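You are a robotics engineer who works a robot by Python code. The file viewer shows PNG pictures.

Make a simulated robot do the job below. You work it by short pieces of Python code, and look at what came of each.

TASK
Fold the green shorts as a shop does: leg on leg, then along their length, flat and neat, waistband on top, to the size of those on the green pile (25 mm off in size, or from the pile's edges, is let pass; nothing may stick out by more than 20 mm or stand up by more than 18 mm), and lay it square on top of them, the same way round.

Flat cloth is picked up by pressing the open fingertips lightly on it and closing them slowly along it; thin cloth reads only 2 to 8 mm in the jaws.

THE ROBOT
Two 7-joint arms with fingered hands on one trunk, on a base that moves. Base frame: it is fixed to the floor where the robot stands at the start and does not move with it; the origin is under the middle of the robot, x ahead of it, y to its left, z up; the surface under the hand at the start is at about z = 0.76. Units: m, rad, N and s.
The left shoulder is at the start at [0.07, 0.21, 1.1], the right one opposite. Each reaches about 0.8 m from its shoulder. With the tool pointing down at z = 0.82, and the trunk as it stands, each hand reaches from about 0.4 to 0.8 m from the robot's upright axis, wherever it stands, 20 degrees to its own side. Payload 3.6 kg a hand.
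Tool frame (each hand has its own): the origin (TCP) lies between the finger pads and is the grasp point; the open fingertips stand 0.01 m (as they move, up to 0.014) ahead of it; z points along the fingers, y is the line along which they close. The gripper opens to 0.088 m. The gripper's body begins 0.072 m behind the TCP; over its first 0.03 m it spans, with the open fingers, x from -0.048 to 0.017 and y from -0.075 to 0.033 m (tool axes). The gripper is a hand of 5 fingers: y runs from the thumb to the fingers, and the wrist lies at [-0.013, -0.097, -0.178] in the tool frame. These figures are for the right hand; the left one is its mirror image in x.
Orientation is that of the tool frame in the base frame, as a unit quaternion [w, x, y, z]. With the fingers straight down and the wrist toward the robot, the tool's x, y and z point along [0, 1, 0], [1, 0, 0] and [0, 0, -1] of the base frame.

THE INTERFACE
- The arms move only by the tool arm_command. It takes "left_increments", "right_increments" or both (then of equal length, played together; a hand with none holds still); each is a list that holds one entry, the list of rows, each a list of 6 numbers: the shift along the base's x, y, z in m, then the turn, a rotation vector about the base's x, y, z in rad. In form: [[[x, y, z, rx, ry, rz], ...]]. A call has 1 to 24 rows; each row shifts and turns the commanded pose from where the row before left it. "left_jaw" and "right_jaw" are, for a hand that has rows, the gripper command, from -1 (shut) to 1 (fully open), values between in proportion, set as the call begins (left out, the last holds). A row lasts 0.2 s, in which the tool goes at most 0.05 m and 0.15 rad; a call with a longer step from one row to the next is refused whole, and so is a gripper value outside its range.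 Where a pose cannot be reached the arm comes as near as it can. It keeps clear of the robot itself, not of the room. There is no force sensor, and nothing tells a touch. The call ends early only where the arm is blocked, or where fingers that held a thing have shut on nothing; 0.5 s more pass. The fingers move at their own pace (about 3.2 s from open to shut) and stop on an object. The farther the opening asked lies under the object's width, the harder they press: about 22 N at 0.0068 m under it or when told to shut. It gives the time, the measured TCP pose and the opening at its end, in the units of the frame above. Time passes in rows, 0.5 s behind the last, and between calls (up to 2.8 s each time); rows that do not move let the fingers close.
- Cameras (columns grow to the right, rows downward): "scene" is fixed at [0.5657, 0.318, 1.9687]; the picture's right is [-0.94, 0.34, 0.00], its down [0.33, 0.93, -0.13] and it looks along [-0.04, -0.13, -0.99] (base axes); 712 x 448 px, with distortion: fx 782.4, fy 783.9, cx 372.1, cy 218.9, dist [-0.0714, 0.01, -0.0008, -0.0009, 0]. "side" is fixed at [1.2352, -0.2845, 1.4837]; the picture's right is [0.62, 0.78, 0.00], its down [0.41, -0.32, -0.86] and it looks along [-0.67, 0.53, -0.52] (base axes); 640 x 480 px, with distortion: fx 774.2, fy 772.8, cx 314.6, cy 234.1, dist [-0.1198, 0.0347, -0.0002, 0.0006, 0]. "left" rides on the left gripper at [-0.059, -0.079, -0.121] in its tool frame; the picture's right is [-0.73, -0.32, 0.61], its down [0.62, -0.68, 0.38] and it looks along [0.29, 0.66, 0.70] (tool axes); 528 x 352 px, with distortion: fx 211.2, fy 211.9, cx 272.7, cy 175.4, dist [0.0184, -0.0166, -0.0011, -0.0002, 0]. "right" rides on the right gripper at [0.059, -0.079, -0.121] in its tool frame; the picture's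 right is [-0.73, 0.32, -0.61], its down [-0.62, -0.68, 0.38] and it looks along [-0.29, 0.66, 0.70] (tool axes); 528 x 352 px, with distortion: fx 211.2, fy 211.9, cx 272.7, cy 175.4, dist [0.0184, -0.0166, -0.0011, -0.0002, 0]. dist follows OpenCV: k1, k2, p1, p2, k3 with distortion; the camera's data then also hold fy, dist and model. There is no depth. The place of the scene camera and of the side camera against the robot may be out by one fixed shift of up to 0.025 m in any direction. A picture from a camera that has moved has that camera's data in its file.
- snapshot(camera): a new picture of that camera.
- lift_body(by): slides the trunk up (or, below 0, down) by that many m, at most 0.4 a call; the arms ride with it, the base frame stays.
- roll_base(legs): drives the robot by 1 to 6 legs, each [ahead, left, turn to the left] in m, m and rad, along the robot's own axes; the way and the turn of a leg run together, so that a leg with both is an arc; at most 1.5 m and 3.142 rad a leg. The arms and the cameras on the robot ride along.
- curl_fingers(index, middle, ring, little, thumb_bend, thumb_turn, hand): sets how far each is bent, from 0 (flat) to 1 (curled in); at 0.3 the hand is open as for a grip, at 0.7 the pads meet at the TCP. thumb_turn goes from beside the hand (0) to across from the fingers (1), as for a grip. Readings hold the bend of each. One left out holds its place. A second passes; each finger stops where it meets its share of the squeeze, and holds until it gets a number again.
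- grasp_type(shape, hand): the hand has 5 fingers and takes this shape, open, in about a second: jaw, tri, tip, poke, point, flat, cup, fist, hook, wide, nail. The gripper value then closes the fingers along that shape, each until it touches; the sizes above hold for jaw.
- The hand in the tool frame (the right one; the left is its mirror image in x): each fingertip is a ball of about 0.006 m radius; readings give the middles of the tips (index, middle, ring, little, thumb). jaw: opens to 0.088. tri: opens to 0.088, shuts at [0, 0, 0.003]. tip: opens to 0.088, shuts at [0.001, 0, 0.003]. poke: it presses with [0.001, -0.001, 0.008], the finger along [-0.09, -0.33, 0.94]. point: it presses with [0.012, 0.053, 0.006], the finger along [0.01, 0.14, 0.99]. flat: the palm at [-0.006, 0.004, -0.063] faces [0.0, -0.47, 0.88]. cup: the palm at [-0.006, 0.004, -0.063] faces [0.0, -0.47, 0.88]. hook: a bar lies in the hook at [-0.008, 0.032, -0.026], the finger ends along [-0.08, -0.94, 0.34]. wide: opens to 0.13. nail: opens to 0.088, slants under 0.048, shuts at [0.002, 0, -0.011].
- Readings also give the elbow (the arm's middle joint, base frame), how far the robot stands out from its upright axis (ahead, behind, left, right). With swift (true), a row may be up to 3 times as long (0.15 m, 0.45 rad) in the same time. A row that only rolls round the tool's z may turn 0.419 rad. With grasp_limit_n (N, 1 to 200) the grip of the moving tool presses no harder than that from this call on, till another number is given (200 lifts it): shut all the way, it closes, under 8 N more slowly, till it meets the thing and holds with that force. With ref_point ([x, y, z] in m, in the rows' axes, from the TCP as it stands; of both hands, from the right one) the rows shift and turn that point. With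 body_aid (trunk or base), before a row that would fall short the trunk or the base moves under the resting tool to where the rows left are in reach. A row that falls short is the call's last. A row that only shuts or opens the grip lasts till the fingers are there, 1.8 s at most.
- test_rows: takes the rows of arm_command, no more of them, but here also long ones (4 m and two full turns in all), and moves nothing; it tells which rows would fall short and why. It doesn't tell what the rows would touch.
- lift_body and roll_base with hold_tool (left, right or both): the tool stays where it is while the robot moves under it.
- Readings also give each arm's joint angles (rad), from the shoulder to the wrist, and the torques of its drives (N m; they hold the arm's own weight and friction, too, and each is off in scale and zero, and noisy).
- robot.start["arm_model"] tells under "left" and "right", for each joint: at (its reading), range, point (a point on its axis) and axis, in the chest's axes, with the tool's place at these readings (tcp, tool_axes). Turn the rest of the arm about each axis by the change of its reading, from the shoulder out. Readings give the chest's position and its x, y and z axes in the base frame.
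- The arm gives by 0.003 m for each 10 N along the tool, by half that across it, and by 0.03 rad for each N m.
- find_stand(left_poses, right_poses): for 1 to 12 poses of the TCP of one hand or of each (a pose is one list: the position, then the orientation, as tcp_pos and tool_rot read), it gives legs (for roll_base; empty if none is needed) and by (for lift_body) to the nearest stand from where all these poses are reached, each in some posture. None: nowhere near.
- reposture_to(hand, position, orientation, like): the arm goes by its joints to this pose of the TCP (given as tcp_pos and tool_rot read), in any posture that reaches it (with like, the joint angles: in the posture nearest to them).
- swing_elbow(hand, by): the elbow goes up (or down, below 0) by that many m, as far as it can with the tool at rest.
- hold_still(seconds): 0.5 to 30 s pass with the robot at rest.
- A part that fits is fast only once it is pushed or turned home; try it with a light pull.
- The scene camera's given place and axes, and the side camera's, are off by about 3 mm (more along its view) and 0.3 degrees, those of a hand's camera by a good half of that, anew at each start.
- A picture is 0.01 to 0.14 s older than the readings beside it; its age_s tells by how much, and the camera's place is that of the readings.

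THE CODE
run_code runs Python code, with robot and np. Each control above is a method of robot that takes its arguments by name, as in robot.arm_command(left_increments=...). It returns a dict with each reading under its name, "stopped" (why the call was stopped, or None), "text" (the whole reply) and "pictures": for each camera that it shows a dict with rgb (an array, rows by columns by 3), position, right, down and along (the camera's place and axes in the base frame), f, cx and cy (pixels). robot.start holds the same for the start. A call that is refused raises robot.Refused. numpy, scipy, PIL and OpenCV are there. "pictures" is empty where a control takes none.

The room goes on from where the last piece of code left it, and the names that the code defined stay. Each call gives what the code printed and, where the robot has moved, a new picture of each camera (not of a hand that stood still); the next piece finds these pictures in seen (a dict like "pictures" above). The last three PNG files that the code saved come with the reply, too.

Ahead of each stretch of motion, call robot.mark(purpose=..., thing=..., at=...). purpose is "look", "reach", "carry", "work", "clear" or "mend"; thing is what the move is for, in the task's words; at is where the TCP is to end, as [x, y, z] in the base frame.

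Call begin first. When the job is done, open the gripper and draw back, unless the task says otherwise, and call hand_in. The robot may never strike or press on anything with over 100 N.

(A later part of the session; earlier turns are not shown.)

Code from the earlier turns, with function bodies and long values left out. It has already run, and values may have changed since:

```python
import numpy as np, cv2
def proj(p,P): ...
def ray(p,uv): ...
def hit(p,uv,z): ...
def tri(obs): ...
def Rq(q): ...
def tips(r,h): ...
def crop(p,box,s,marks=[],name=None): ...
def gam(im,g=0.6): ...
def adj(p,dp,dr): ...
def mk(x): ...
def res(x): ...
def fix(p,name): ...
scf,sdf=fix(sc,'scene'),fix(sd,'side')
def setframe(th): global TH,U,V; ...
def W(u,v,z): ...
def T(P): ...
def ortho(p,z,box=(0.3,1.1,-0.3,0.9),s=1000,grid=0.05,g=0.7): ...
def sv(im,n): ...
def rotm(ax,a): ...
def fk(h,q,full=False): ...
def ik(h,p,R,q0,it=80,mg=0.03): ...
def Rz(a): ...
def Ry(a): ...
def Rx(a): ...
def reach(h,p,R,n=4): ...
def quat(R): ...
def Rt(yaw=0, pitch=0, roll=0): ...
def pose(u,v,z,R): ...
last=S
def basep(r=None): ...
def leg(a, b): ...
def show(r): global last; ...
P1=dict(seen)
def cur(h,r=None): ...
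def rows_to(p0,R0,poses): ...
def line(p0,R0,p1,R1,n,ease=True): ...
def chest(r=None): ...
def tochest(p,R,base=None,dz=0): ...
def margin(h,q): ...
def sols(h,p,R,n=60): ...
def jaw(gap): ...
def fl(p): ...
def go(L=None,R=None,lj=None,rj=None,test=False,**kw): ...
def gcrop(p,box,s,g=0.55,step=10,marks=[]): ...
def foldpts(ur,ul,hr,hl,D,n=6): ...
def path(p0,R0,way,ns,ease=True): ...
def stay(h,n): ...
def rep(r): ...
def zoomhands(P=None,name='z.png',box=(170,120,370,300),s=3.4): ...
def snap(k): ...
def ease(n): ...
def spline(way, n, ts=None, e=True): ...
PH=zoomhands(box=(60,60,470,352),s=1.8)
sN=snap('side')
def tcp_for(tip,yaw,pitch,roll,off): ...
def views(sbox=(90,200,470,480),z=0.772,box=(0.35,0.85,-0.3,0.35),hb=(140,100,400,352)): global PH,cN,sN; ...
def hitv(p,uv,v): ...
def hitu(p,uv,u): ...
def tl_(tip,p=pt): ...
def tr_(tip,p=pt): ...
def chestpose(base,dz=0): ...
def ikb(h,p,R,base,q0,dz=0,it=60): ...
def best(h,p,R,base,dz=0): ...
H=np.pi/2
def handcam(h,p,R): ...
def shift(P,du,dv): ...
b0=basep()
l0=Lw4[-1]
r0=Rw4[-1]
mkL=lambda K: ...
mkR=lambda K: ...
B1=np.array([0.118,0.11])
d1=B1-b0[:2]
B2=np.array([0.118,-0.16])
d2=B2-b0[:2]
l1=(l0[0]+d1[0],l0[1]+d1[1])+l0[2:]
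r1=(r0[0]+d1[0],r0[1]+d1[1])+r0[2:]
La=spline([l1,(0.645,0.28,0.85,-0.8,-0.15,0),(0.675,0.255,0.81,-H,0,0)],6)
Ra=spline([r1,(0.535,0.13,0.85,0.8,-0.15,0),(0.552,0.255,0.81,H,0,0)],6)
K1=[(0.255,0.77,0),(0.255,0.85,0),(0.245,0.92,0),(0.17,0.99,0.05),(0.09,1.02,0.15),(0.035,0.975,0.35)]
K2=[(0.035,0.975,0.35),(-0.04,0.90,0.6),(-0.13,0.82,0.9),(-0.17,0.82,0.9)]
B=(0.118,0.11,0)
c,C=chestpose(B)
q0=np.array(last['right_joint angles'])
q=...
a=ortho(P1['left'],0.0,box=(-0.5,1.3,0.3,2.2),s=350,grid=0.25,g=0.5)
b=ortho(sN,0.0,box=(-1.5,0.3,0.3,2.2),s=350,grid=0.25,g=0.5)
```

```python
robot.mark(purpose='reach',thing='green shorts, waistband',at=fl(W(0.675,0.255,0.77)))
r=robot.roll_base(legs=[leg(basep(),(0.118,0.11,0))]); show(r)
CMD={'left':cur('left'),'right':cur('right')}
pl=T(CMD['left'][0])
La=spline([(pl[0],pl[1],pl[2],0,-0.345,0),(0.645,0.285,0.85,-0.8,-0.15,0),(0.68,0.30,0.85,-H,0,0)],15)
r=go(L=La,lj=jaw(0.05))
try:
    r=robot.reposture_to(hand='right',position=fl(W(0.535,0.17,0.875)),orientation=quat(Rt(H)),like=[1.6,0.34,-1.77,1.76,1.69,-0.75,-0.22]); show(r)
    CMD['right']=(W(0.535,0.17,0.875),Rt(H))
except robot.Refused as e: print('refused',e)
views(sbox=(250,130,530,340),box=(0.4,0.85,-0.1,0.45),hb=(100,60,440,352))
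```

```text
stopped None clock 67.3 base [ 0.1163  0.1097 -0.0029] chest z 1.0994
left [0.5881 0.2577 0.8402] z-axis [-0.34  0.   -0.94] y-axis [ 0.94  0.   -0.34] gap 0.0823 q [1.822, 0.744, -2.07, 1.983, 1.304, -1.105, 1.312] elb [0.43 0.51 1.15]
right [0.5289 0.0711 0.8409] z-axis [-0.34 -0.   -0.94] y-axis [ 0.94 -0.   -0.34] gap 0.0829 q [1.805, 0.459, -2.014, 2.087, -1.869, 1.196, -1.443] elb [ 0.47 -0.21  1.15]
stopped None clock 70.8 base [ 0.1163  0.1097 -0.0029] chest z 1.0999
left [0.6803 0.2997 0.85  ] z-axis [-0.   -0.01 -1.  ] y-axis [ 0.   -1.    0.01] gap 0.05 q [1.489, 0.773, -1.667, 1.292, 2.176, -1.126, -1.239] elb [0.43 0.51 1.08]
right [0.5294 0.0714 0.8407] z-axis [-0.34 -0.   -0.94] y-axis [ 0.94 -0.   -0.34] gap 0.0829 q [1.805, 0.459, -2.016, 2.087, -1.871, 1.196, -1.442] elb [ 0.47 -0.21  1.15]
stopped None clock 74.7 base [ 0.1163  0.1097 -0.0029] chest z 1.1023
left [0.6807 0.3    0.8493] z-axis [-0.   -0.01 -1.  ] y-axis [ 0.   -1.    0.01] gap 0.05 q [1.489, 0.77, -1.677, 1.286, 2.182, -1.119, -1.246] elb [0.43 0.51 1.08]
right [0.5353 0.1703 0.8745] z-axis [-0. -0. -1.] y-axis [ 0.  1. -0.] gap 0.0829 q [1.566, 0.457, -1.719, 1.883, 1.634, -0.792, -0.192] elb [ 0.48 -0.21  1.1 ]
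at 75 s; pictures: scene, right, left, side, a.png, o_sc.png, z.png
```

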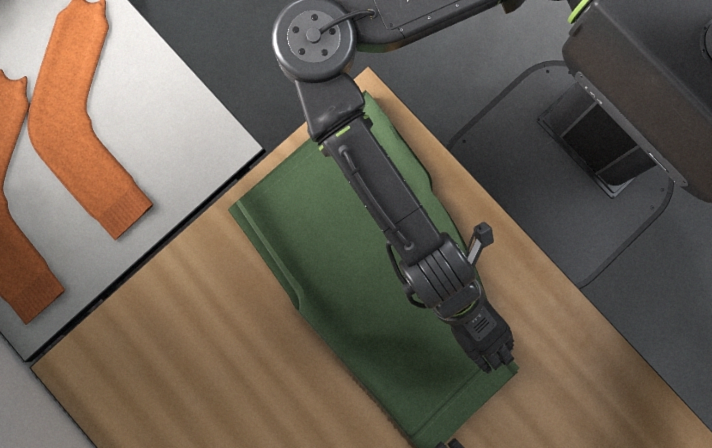

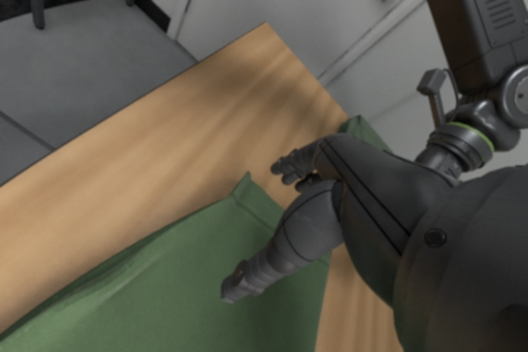

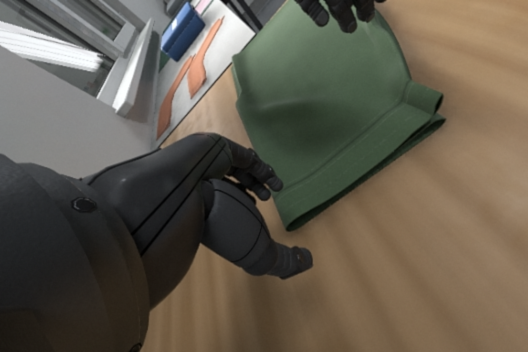

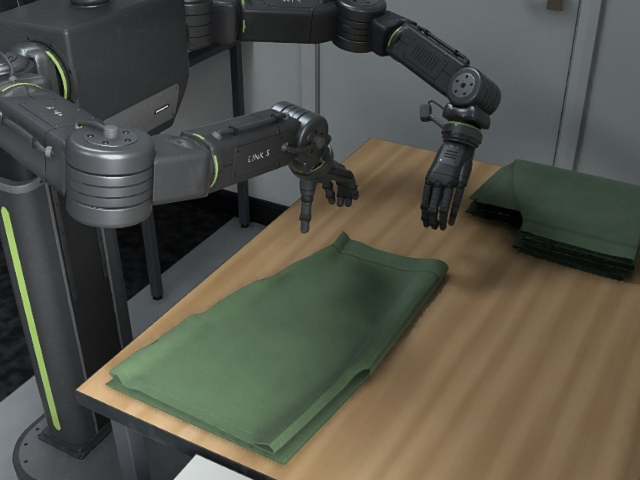

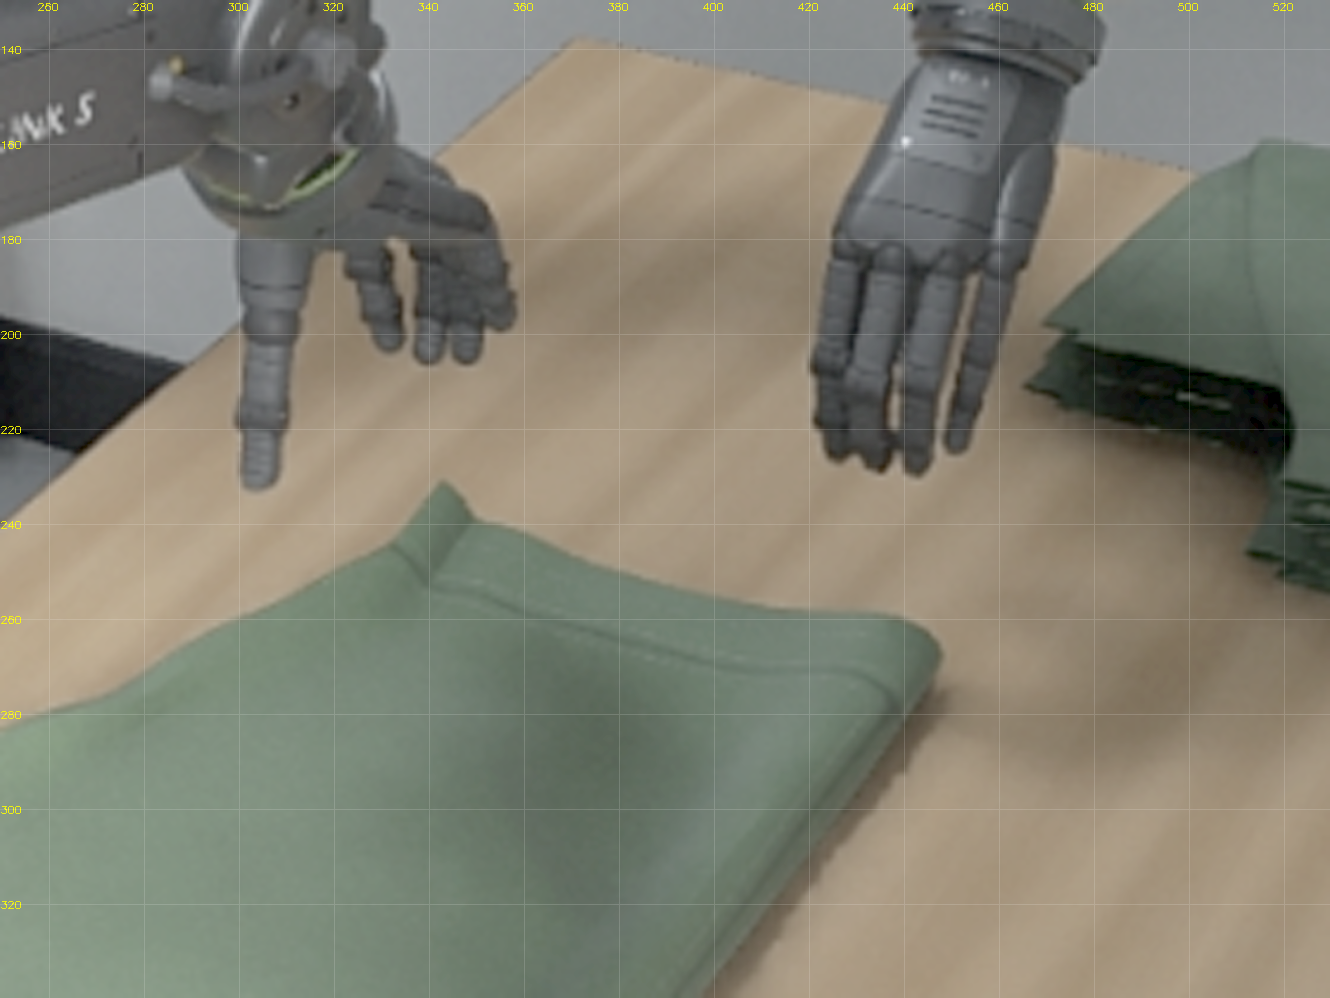

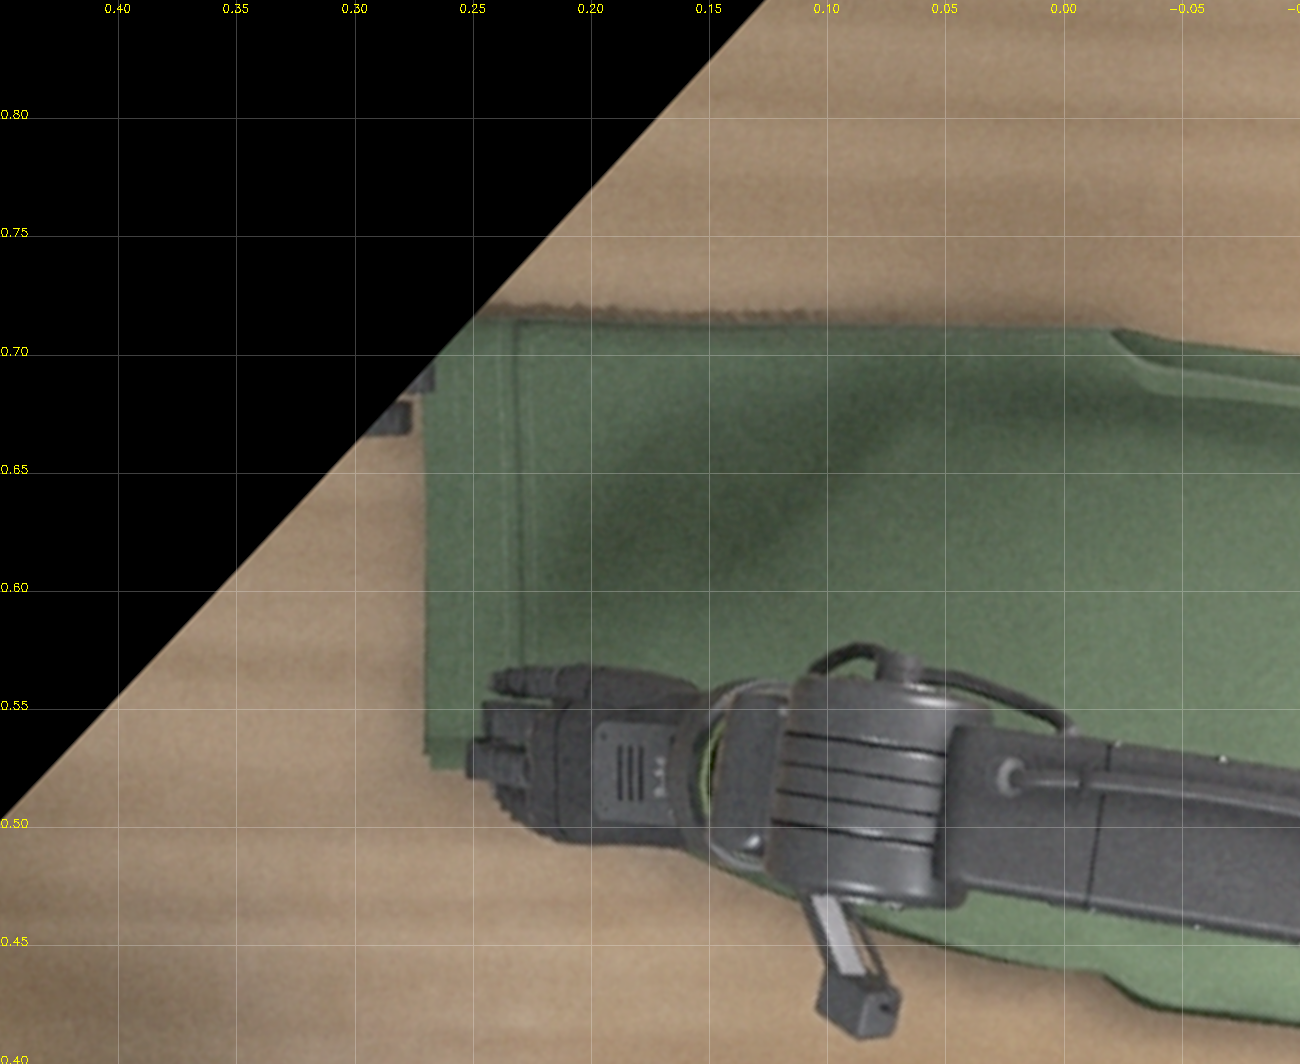

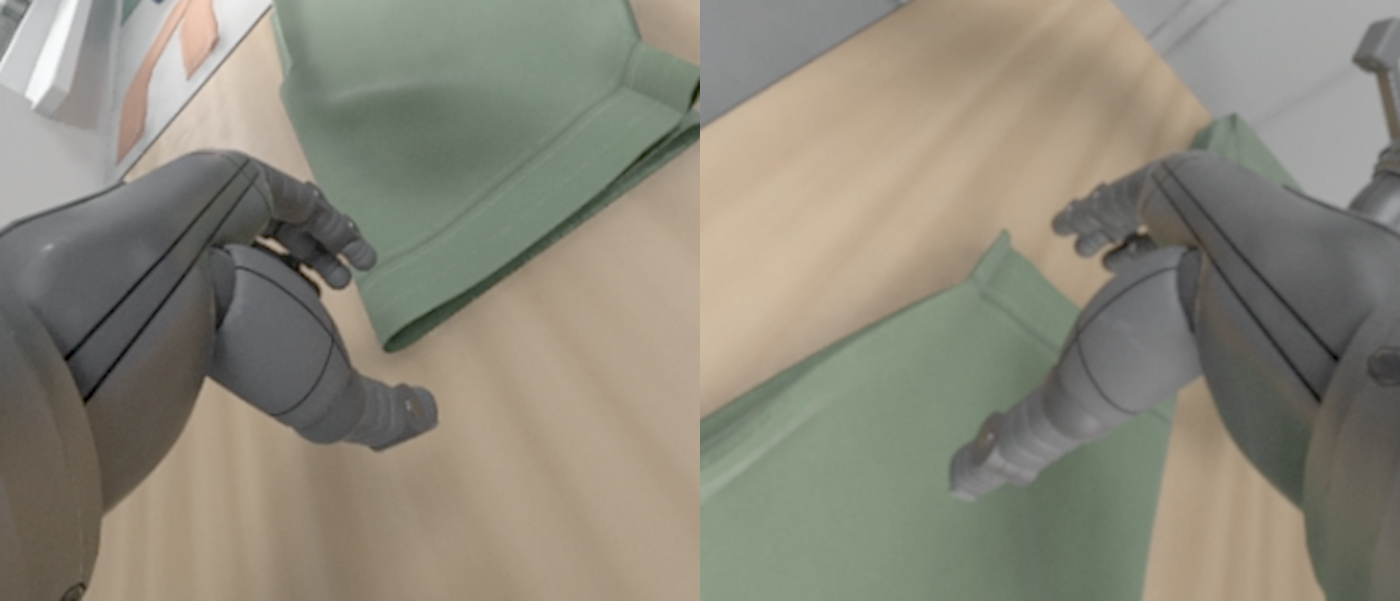

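```python
sv(gam(crop(PH['left'],(270,70,460,240),7),0.5),'a.png')
b0=basep(); d2=np.array([0,-0.27])
K1=[(0.255,0.81,0),(0.255,0.77,0),(0.255,0.85,-0.1),(0.245,0.92,-0.1),(0.17,0.99,0.05),(0.09,1.02,0.15),(0.035,0.975,0.35)]
K2=[(0.035,0.975,0.35),(-0.04,0.90,0.6),(-0.13,0.82,0.9),(-0.17,0.82,0.9)]
t=go(L=mkL(K1)+shift(mkL(K2),*d2),R=mkR(K1)+shift(mkR(K2),*d2),test=True)
```

```text
every row is in reach
left fingertips at the last pose, as now bent (base frame): [[0.583, 0.34, 0.794], [0.597, 0.345, 0.793], [0.611, 0.348, 0.795], [0.624, 0.347, 0.802], [0.573, 0.378, 0.843]]
right fingertips at the last pose, as now bent (base frame): [[0.45, 0.337, 0.858], [0.463, 0.344, 0.857], [0.477, 0.348, 0.86], [0.494, 0.339, 0.868], [0.48, 0.281, 0.779]]
at 75 s; pictures: scene, side, a.png
```

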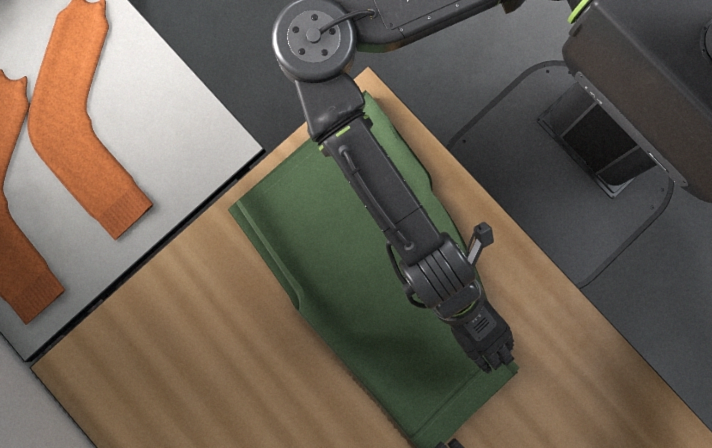

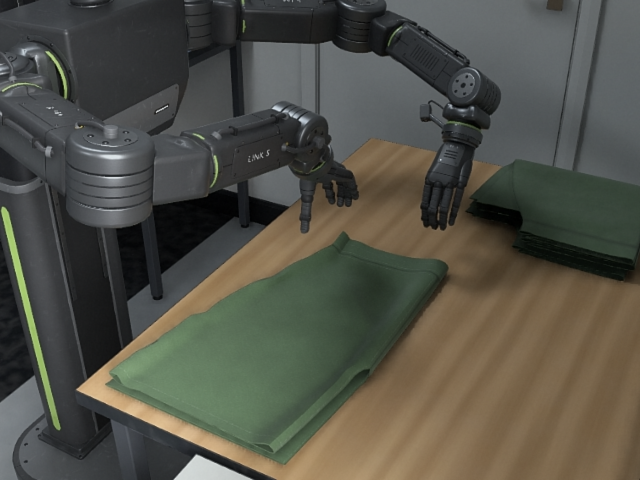

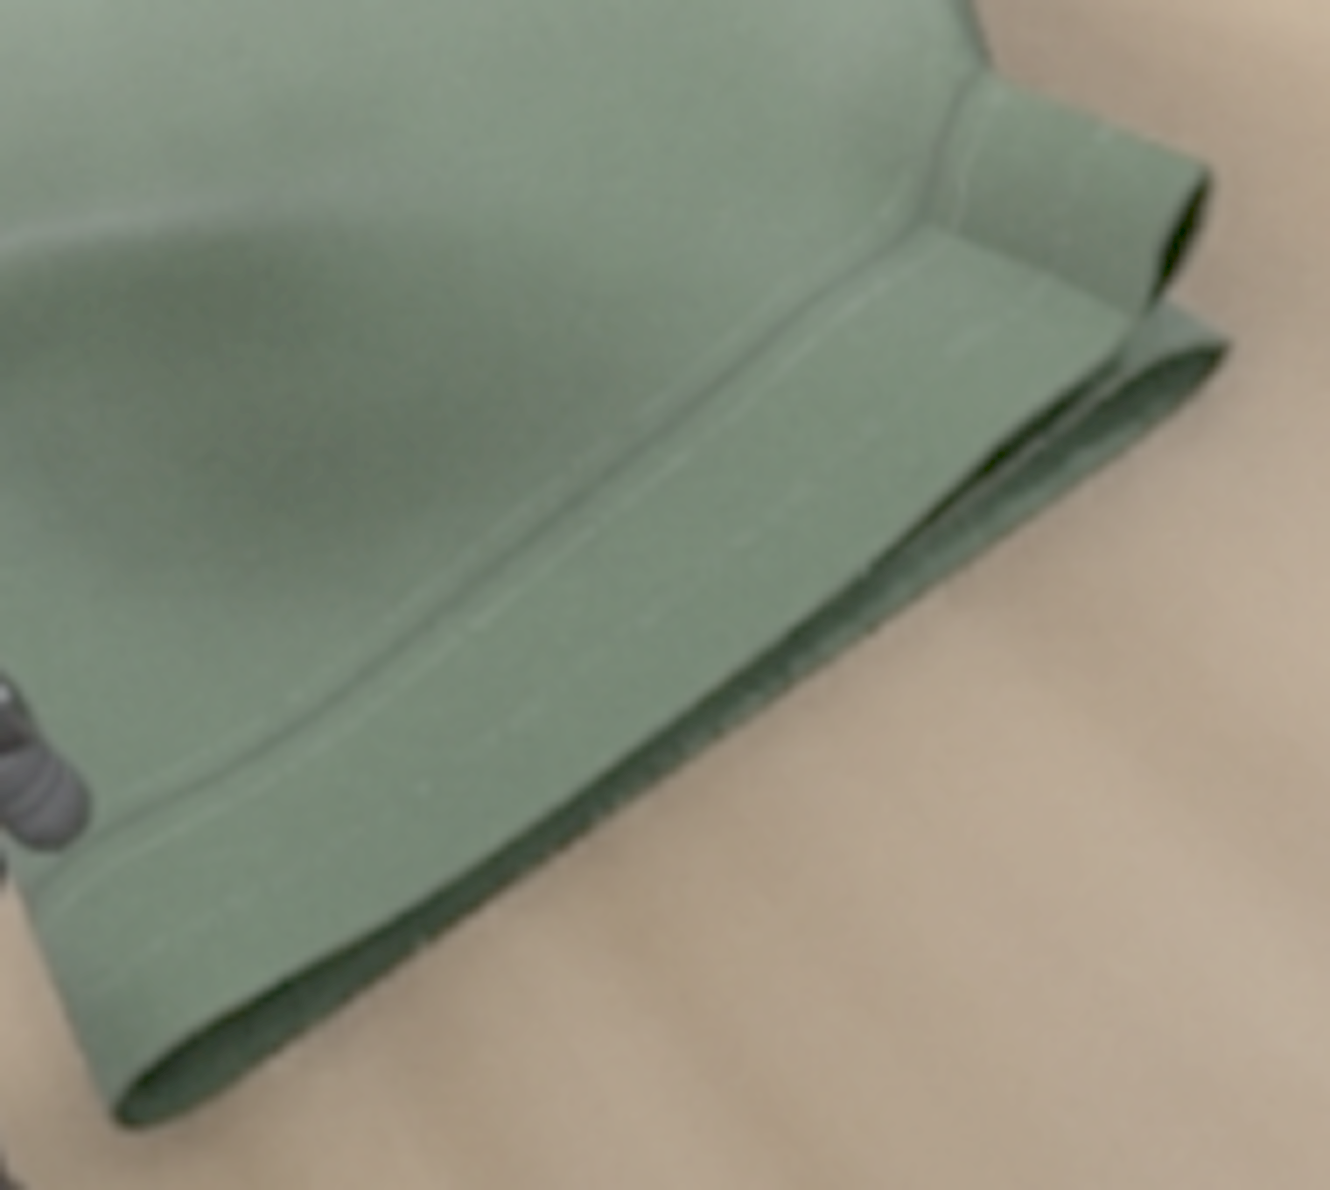

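```python
La=spline([(0.68,0.30,0.85,-H,0,0),(0.675,0.256,0.81,-H,0,-0.08),(0.675,0.250,0.7702,-H,0,-0.1)],12,ts=[0,0.6,1])
Ra=spline([(0.535,0.17,0.875,H,0,0),(0.554,0.245,0.812,H,0,-0.08),(0.556,0.250,0.7702,H,0,-0.1)],12,ts=[0,0.6,1])
robot.mark(purpose='reach',thing='green shorts, waistband',at=fl(Ra[-1][0]))
rep(last)
r=go(L=La,R=Ra,lj=jaw(0.05),rj=jaw(0.05)); rep(r)
views(sbox=(280,170,500,335),box=(0.4,0.85,-0.1,0.45),hb=(170,100,400,330))
```

```text
left [13.78, 0.71, 6.45, 0.02, 0.44, 0.08, 0.0] [[0.6758, 0.2696, 0.8465], [0.6899, 0.2688, 0.8456], [0.7042, 0.2679, 0.8494], [0.7167, 0.2697, 0.8588], [0.6804, 0.3308, 0.8461]] [0.48, 0.47, 0.47, 0.48, 0.47, 1.0]
right [19.56, 0.18, 8.07, 1.16, -0.01, 0.3, -0.09] [[0.5306, 0.2206, 0.8729], [0.5451, 0.2202, 0.8716], [0.5586, 0.2214, 0.8741], [0.5717, 0.2175, 0.8908], [0.5344, 0.1193, 0.8736]] [0.3, 0.3, 0.3, 0.3, 0.34, 0.97]
stopped None clock 77.8 base [ 0.1163  0.1097 -0.0029] chest z 1.0988
left [0.6757 0.2501 0.7739] z-axis [ 0.  -0.1 -1. ] y-axis [ 0.  -1.   0.1] gap 0.0498 q [1.319, 0.667, -1.665, 1.211, 2.231, -0.965, -1.353] elb [0.44 0.49 1.03]
right [0.5558 0.2509 0.7728] z-axis [-0.   -0.09 -1.  ] y-axis [ 0.    1.   -0.09] gap 0.0501 q [1.405, 0.098, -1.812, 1.456, 1.56, -0.756, -0.241] elb [ 0.49 -0.1   1.04]
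left [9.86, 0.24, 2.8, 0.26, -0.14, -0.1, -0.04] [[0.671, 0.2192, 0.7737], [0.6848, 0.2187, 0.7731], [0.699, 0.2181, 0.777], [0.7115, 0.2207, 0.7863], [0.6753, 0.2815, 0.7692]] [0.47, 0.47, 0.47, 0.48, 0.48, 1.0]
right [16.47, -0.07, 2.82, 1.04, -0.44, -0.31, -0.11] [[0.5505, 0.2815, 0.7669], [0.5654, 0.2814, 0.767], [0.5783, 0.2825, 0.7698], [0.592, 0.2838, 0.7796], [0.5555, 0.2183, 0.7731]] [0.48, 0.47, 0.47, 0.47, 0.47, 1.0]
at 78 s; pictures: scene, right, left, side, a.png, o_sc.png, z.png
```

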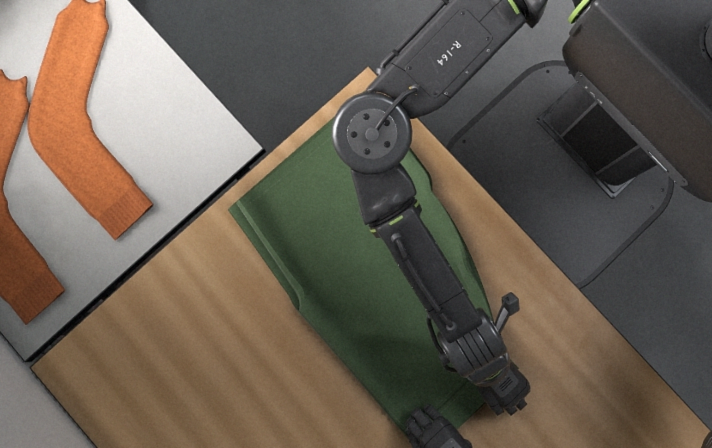

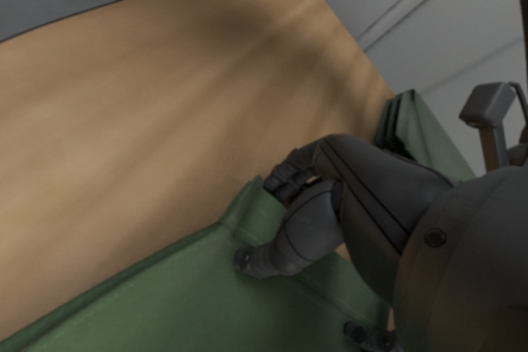

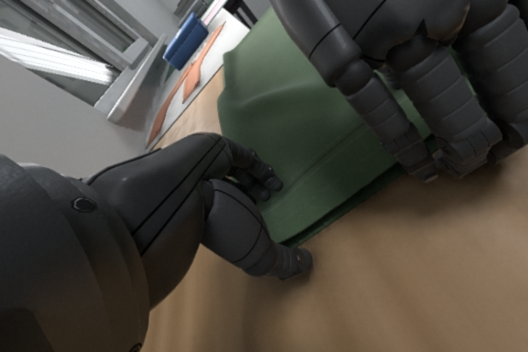

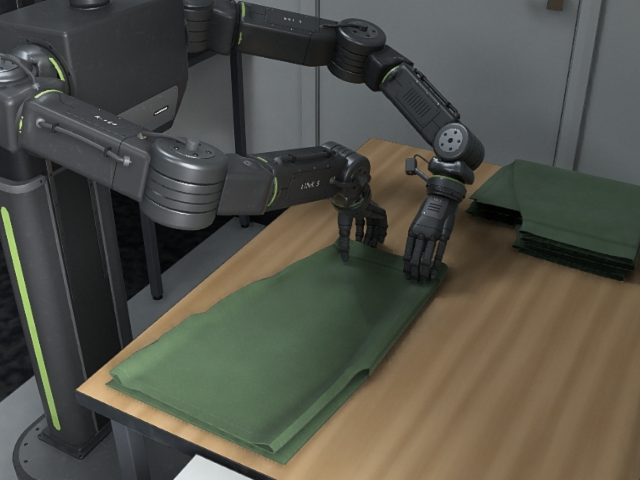

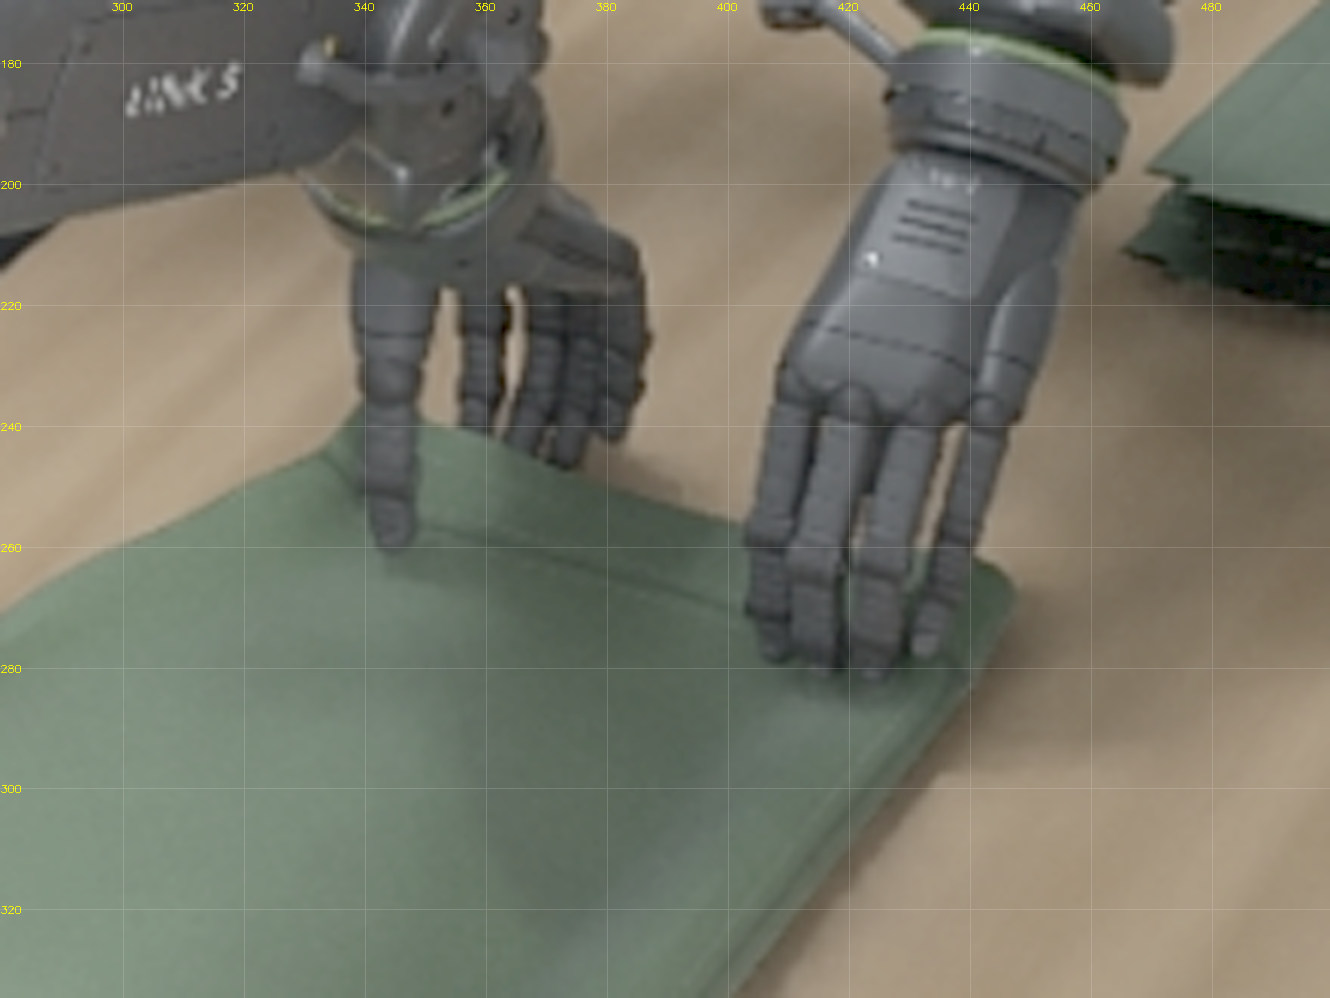

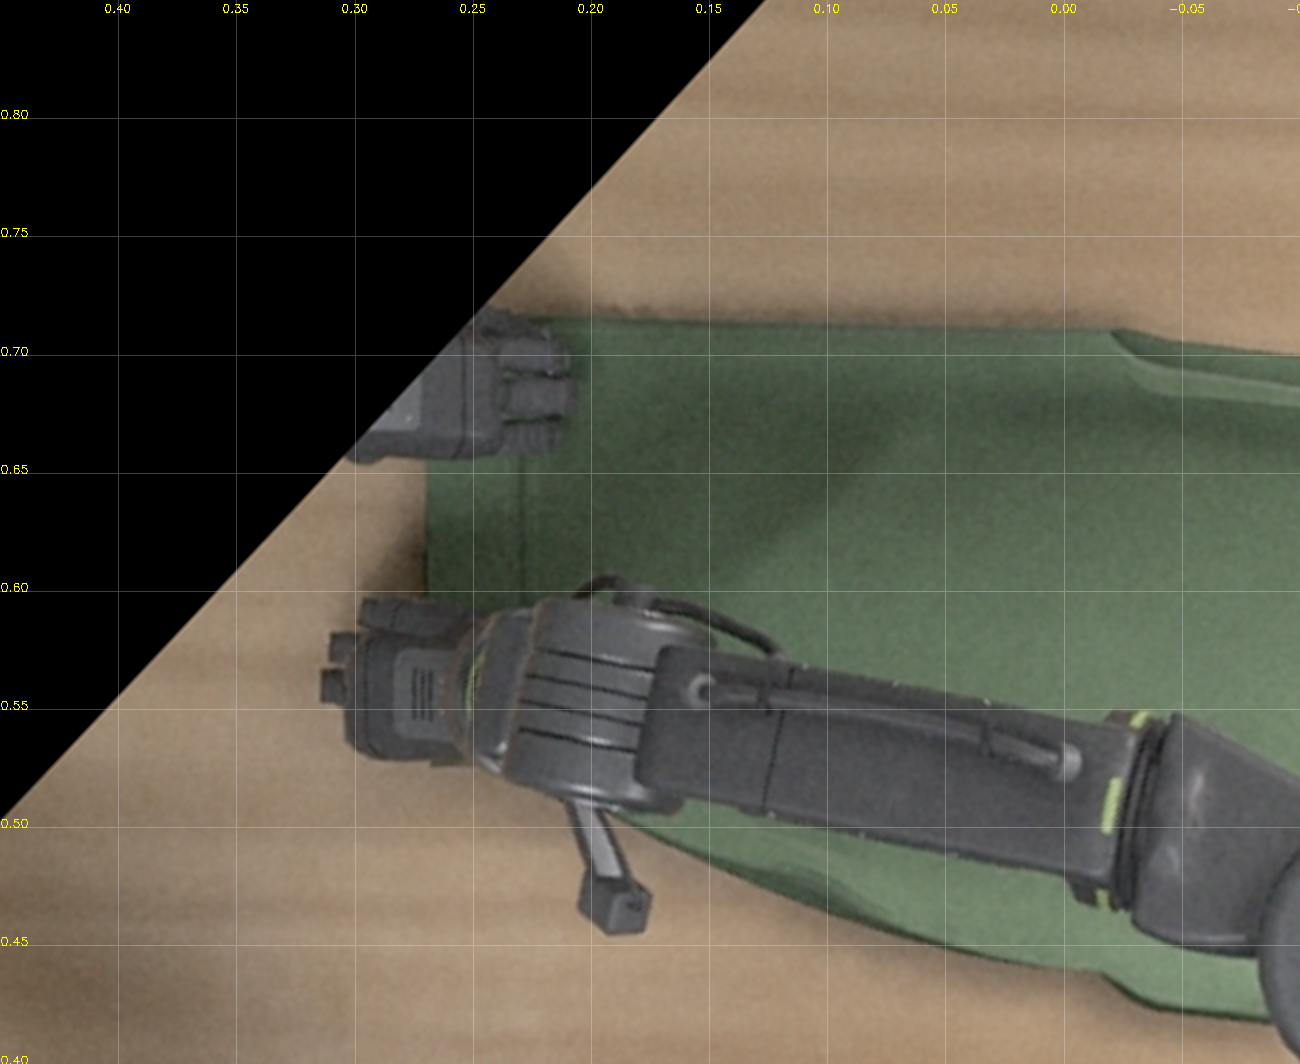

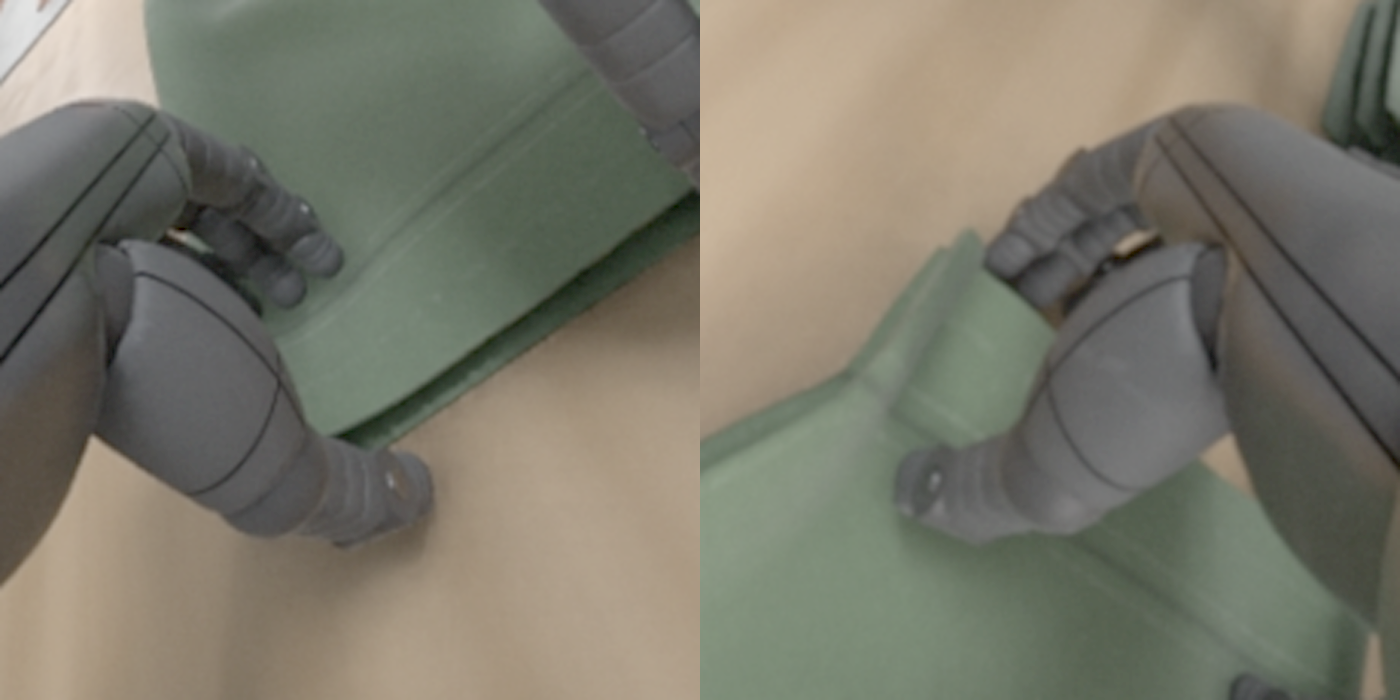

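```python
robot.mark(purpose='work',thing='green shorts, waistband',at=fl(CMD['right'][0]))
r=go(L=stay('left',1),R=stay('right',1),lj=-1,rj=-1); rep(r)
views(sbox=(280,170,500,335),box=(0.35,0.85,-0.3,0.35),hb=(170,100,400,330))
```

```text
stopped None clock 81.5 base [ 0.1163  0.1097 -0.0029] chest z 1.0987
left [0.6738 0.2495 0.7744] z-axis [ 0.   -0.11 -0.99] y-axis [-0.   -0.99  0.11] gap 0.0084 q [1.314, 0.668, -1.658, 1.211, 2.239, -0.969, -1.363] elb [0.44 0.49 1.03]
right [0.5562 0.2499 0.7736] z-axis [ 0.01 -0.1  -0.99] y-axis [ 0.    0.99 -0.1 ] gap 0.0048 q [1.41, 0.093, -1.813, 1.452, 1.56, -0.764, -0.241] elb [ 0.49 -0.1   1.04]
left [9.7, 1.4, 2.72, -1.56, -0.96, 0.7, -0.16] [[0.6702, 0.237, 0.7732], [0.683, 0.2381, 0.774], [0.6967, 0.246, 0.7759], [0.7089, 0.2191, 0.787], [0.6718, 0.2535, 0.772]] [0.65, 0.67, 0.71, 0.48, 0.73, 1.0]
right [14.68, -0.91, 3.79, 2.42, 0.27, 0.01, 0.0] [[0.5516, 0.2646, 0.7701], [0.567, 0.2563, 0.767], [0.5799, 0.257, 0.7721], [0.5917, 0.2586, 0.7828], [0.5551, 0.2456, 0.7723]] [0.64, 0.66, 0.69, 0.7, 0.69, 1.0]
at 81 s; pictures: scene, right, left, side, a.png, o_sc.png, z.png
```

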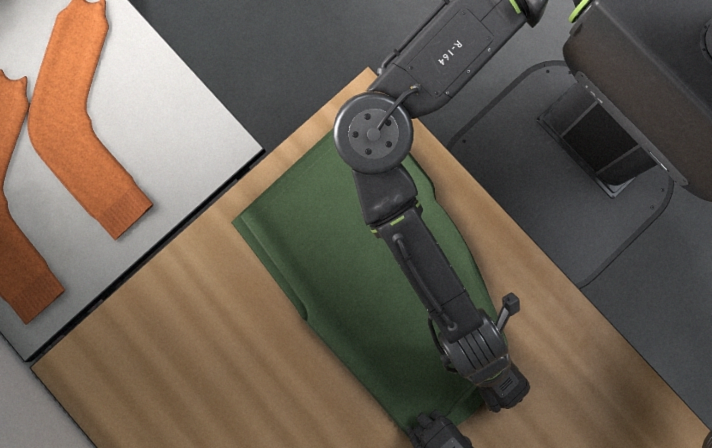

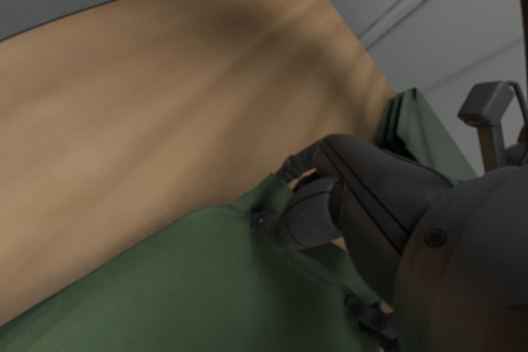

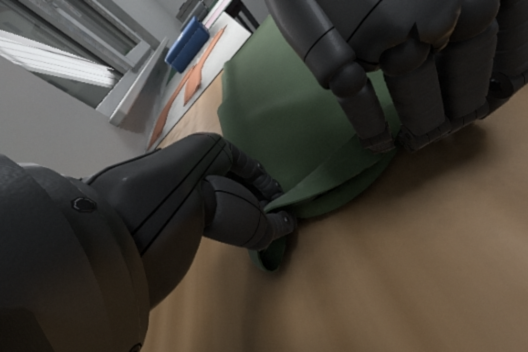

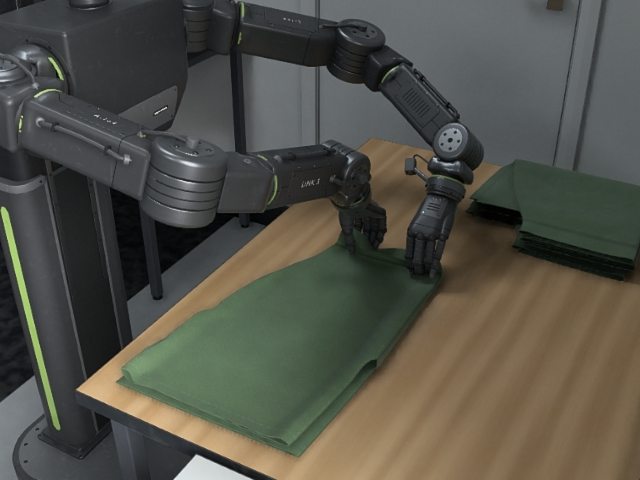

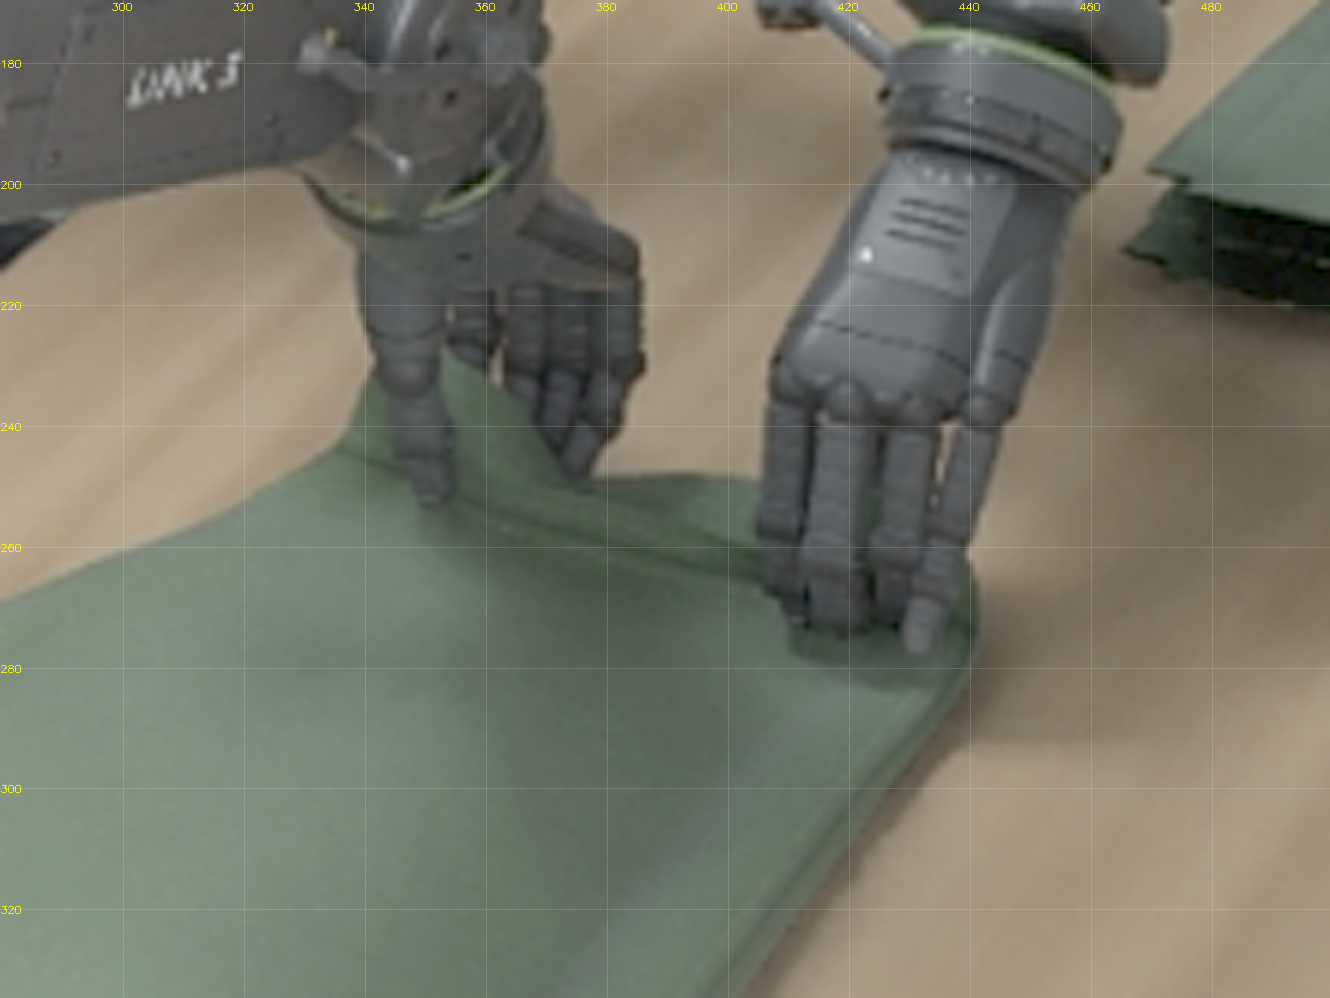

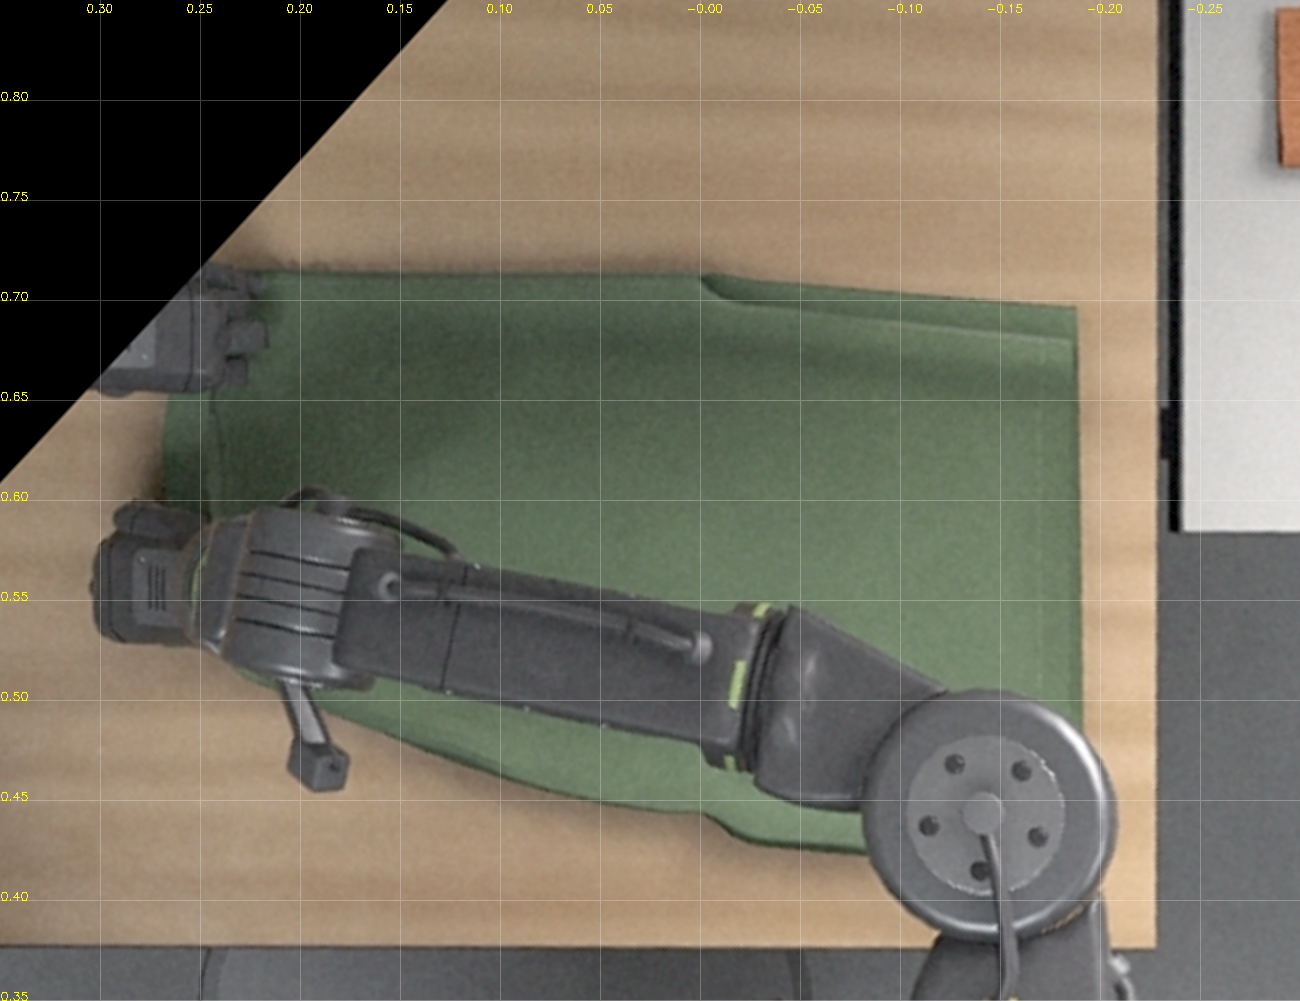

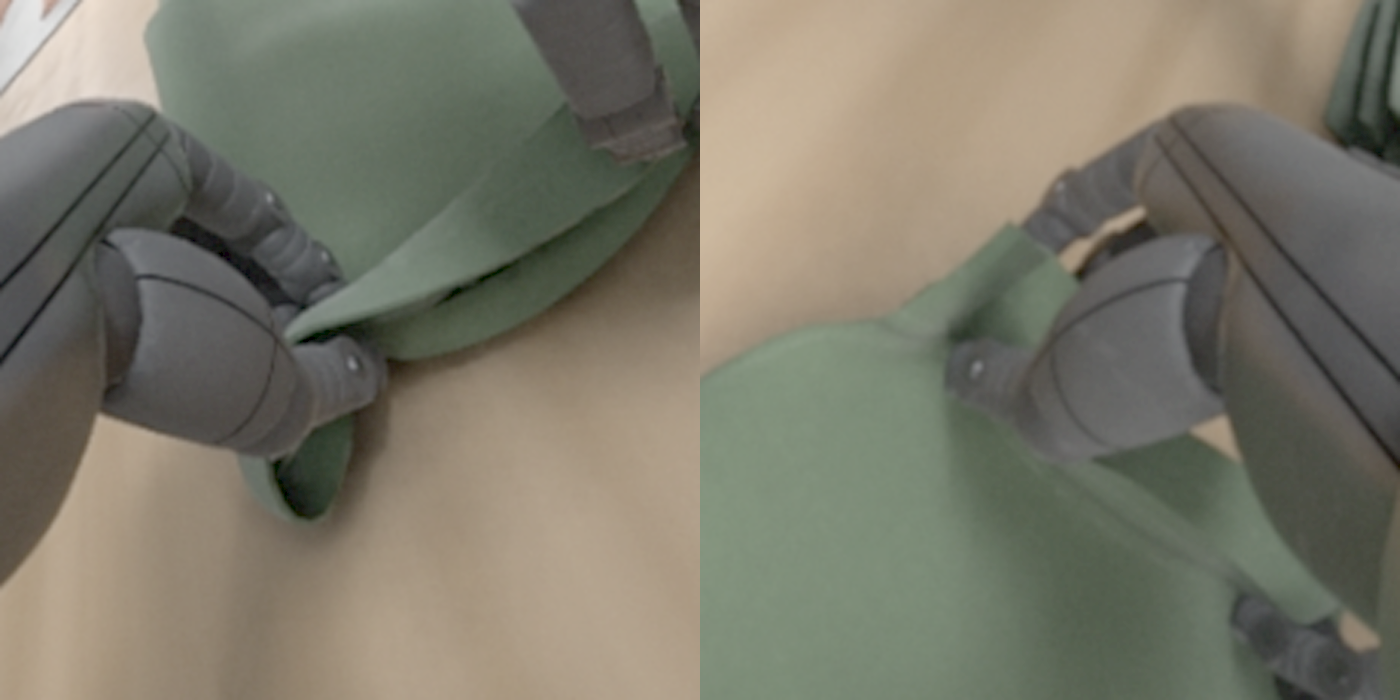

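```python
def both(K,n,ts=None,e=True,ul=0.675,ur=0.556):
    return spline([(ul,v,z,-H,0,ro) for v,z,ro in K],n,ts,e),spline([(ur,v,z,H,0,ro) for v,z,ro in K],n,ts,e)
robot.mark(purpose='work',thing='green shorts, waistband over toward the hems',at=fl(W(0.556,-0.15,0.81)))
La,Ra=both([(0.25,0.7702,-0.1),(0.252,0.835,-0.15)],5)
r=go(L=La,R=Ra); rep(r)
views(sbox=(260,140,520,335),box=(0.35,0.85,-0.3,0.35),hb=(130,60,470,352))
```

```text
stopped None clock 83.1 base [ 0.1163  0.1097 -0.0029] chest z 1.1003
left [0.6752 0.2524 0.8346] z-axis [-0.   -0.15 -0.99] y-axis [-0.   -0.99  0.15] gap 0.007 q [1.388, 0.735, -1.6, 1.306, 2.244, -1.031, -1.279] elb [0.43 0.51 1.05]
right [0.5567 0.2525 0.8346] z-axis [ 0.   -0.15 -0.99] y-axis [-0.01  0.99 -0.15] gap 0.0028 q [1.532, 0.086, -1.758, 1.501, 1.635, -0.885, -0.195] elb [ 0.49 -0.1   1.08]
left [14.95, 1.75, 7.23, -0.32, 0.37, 0.48, -0.01] [[0.6717, 0.2398, 0.834], [0.6855, 0.2433, 0.8335], [0.6978, 0.2497, 0.8363], [0.7106, 0.2228, 0.848], [0.6733, 0.2551, 0.8333]] [0.64, 0.68, 0.71, 0.47, 0.72, 1.0]
right [20.27, -0.8, 8.33, 2.04, 0.65, 0.26, 0.0] [[0.5527, 0.2673, 0.8301], [0.568, 0.2587, 0.8263], [0.5803, 0.2573, 0.8335], [0.5929, 0.2603, 0.8441], [0.5559, 0.2503, 0.8337]] [0.63, 0.65, 0.7, 0.7, 0.73, 1.0]
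at 83 s; pictures: scene, right, left, side, a.png, o_sc.png, z.png
```

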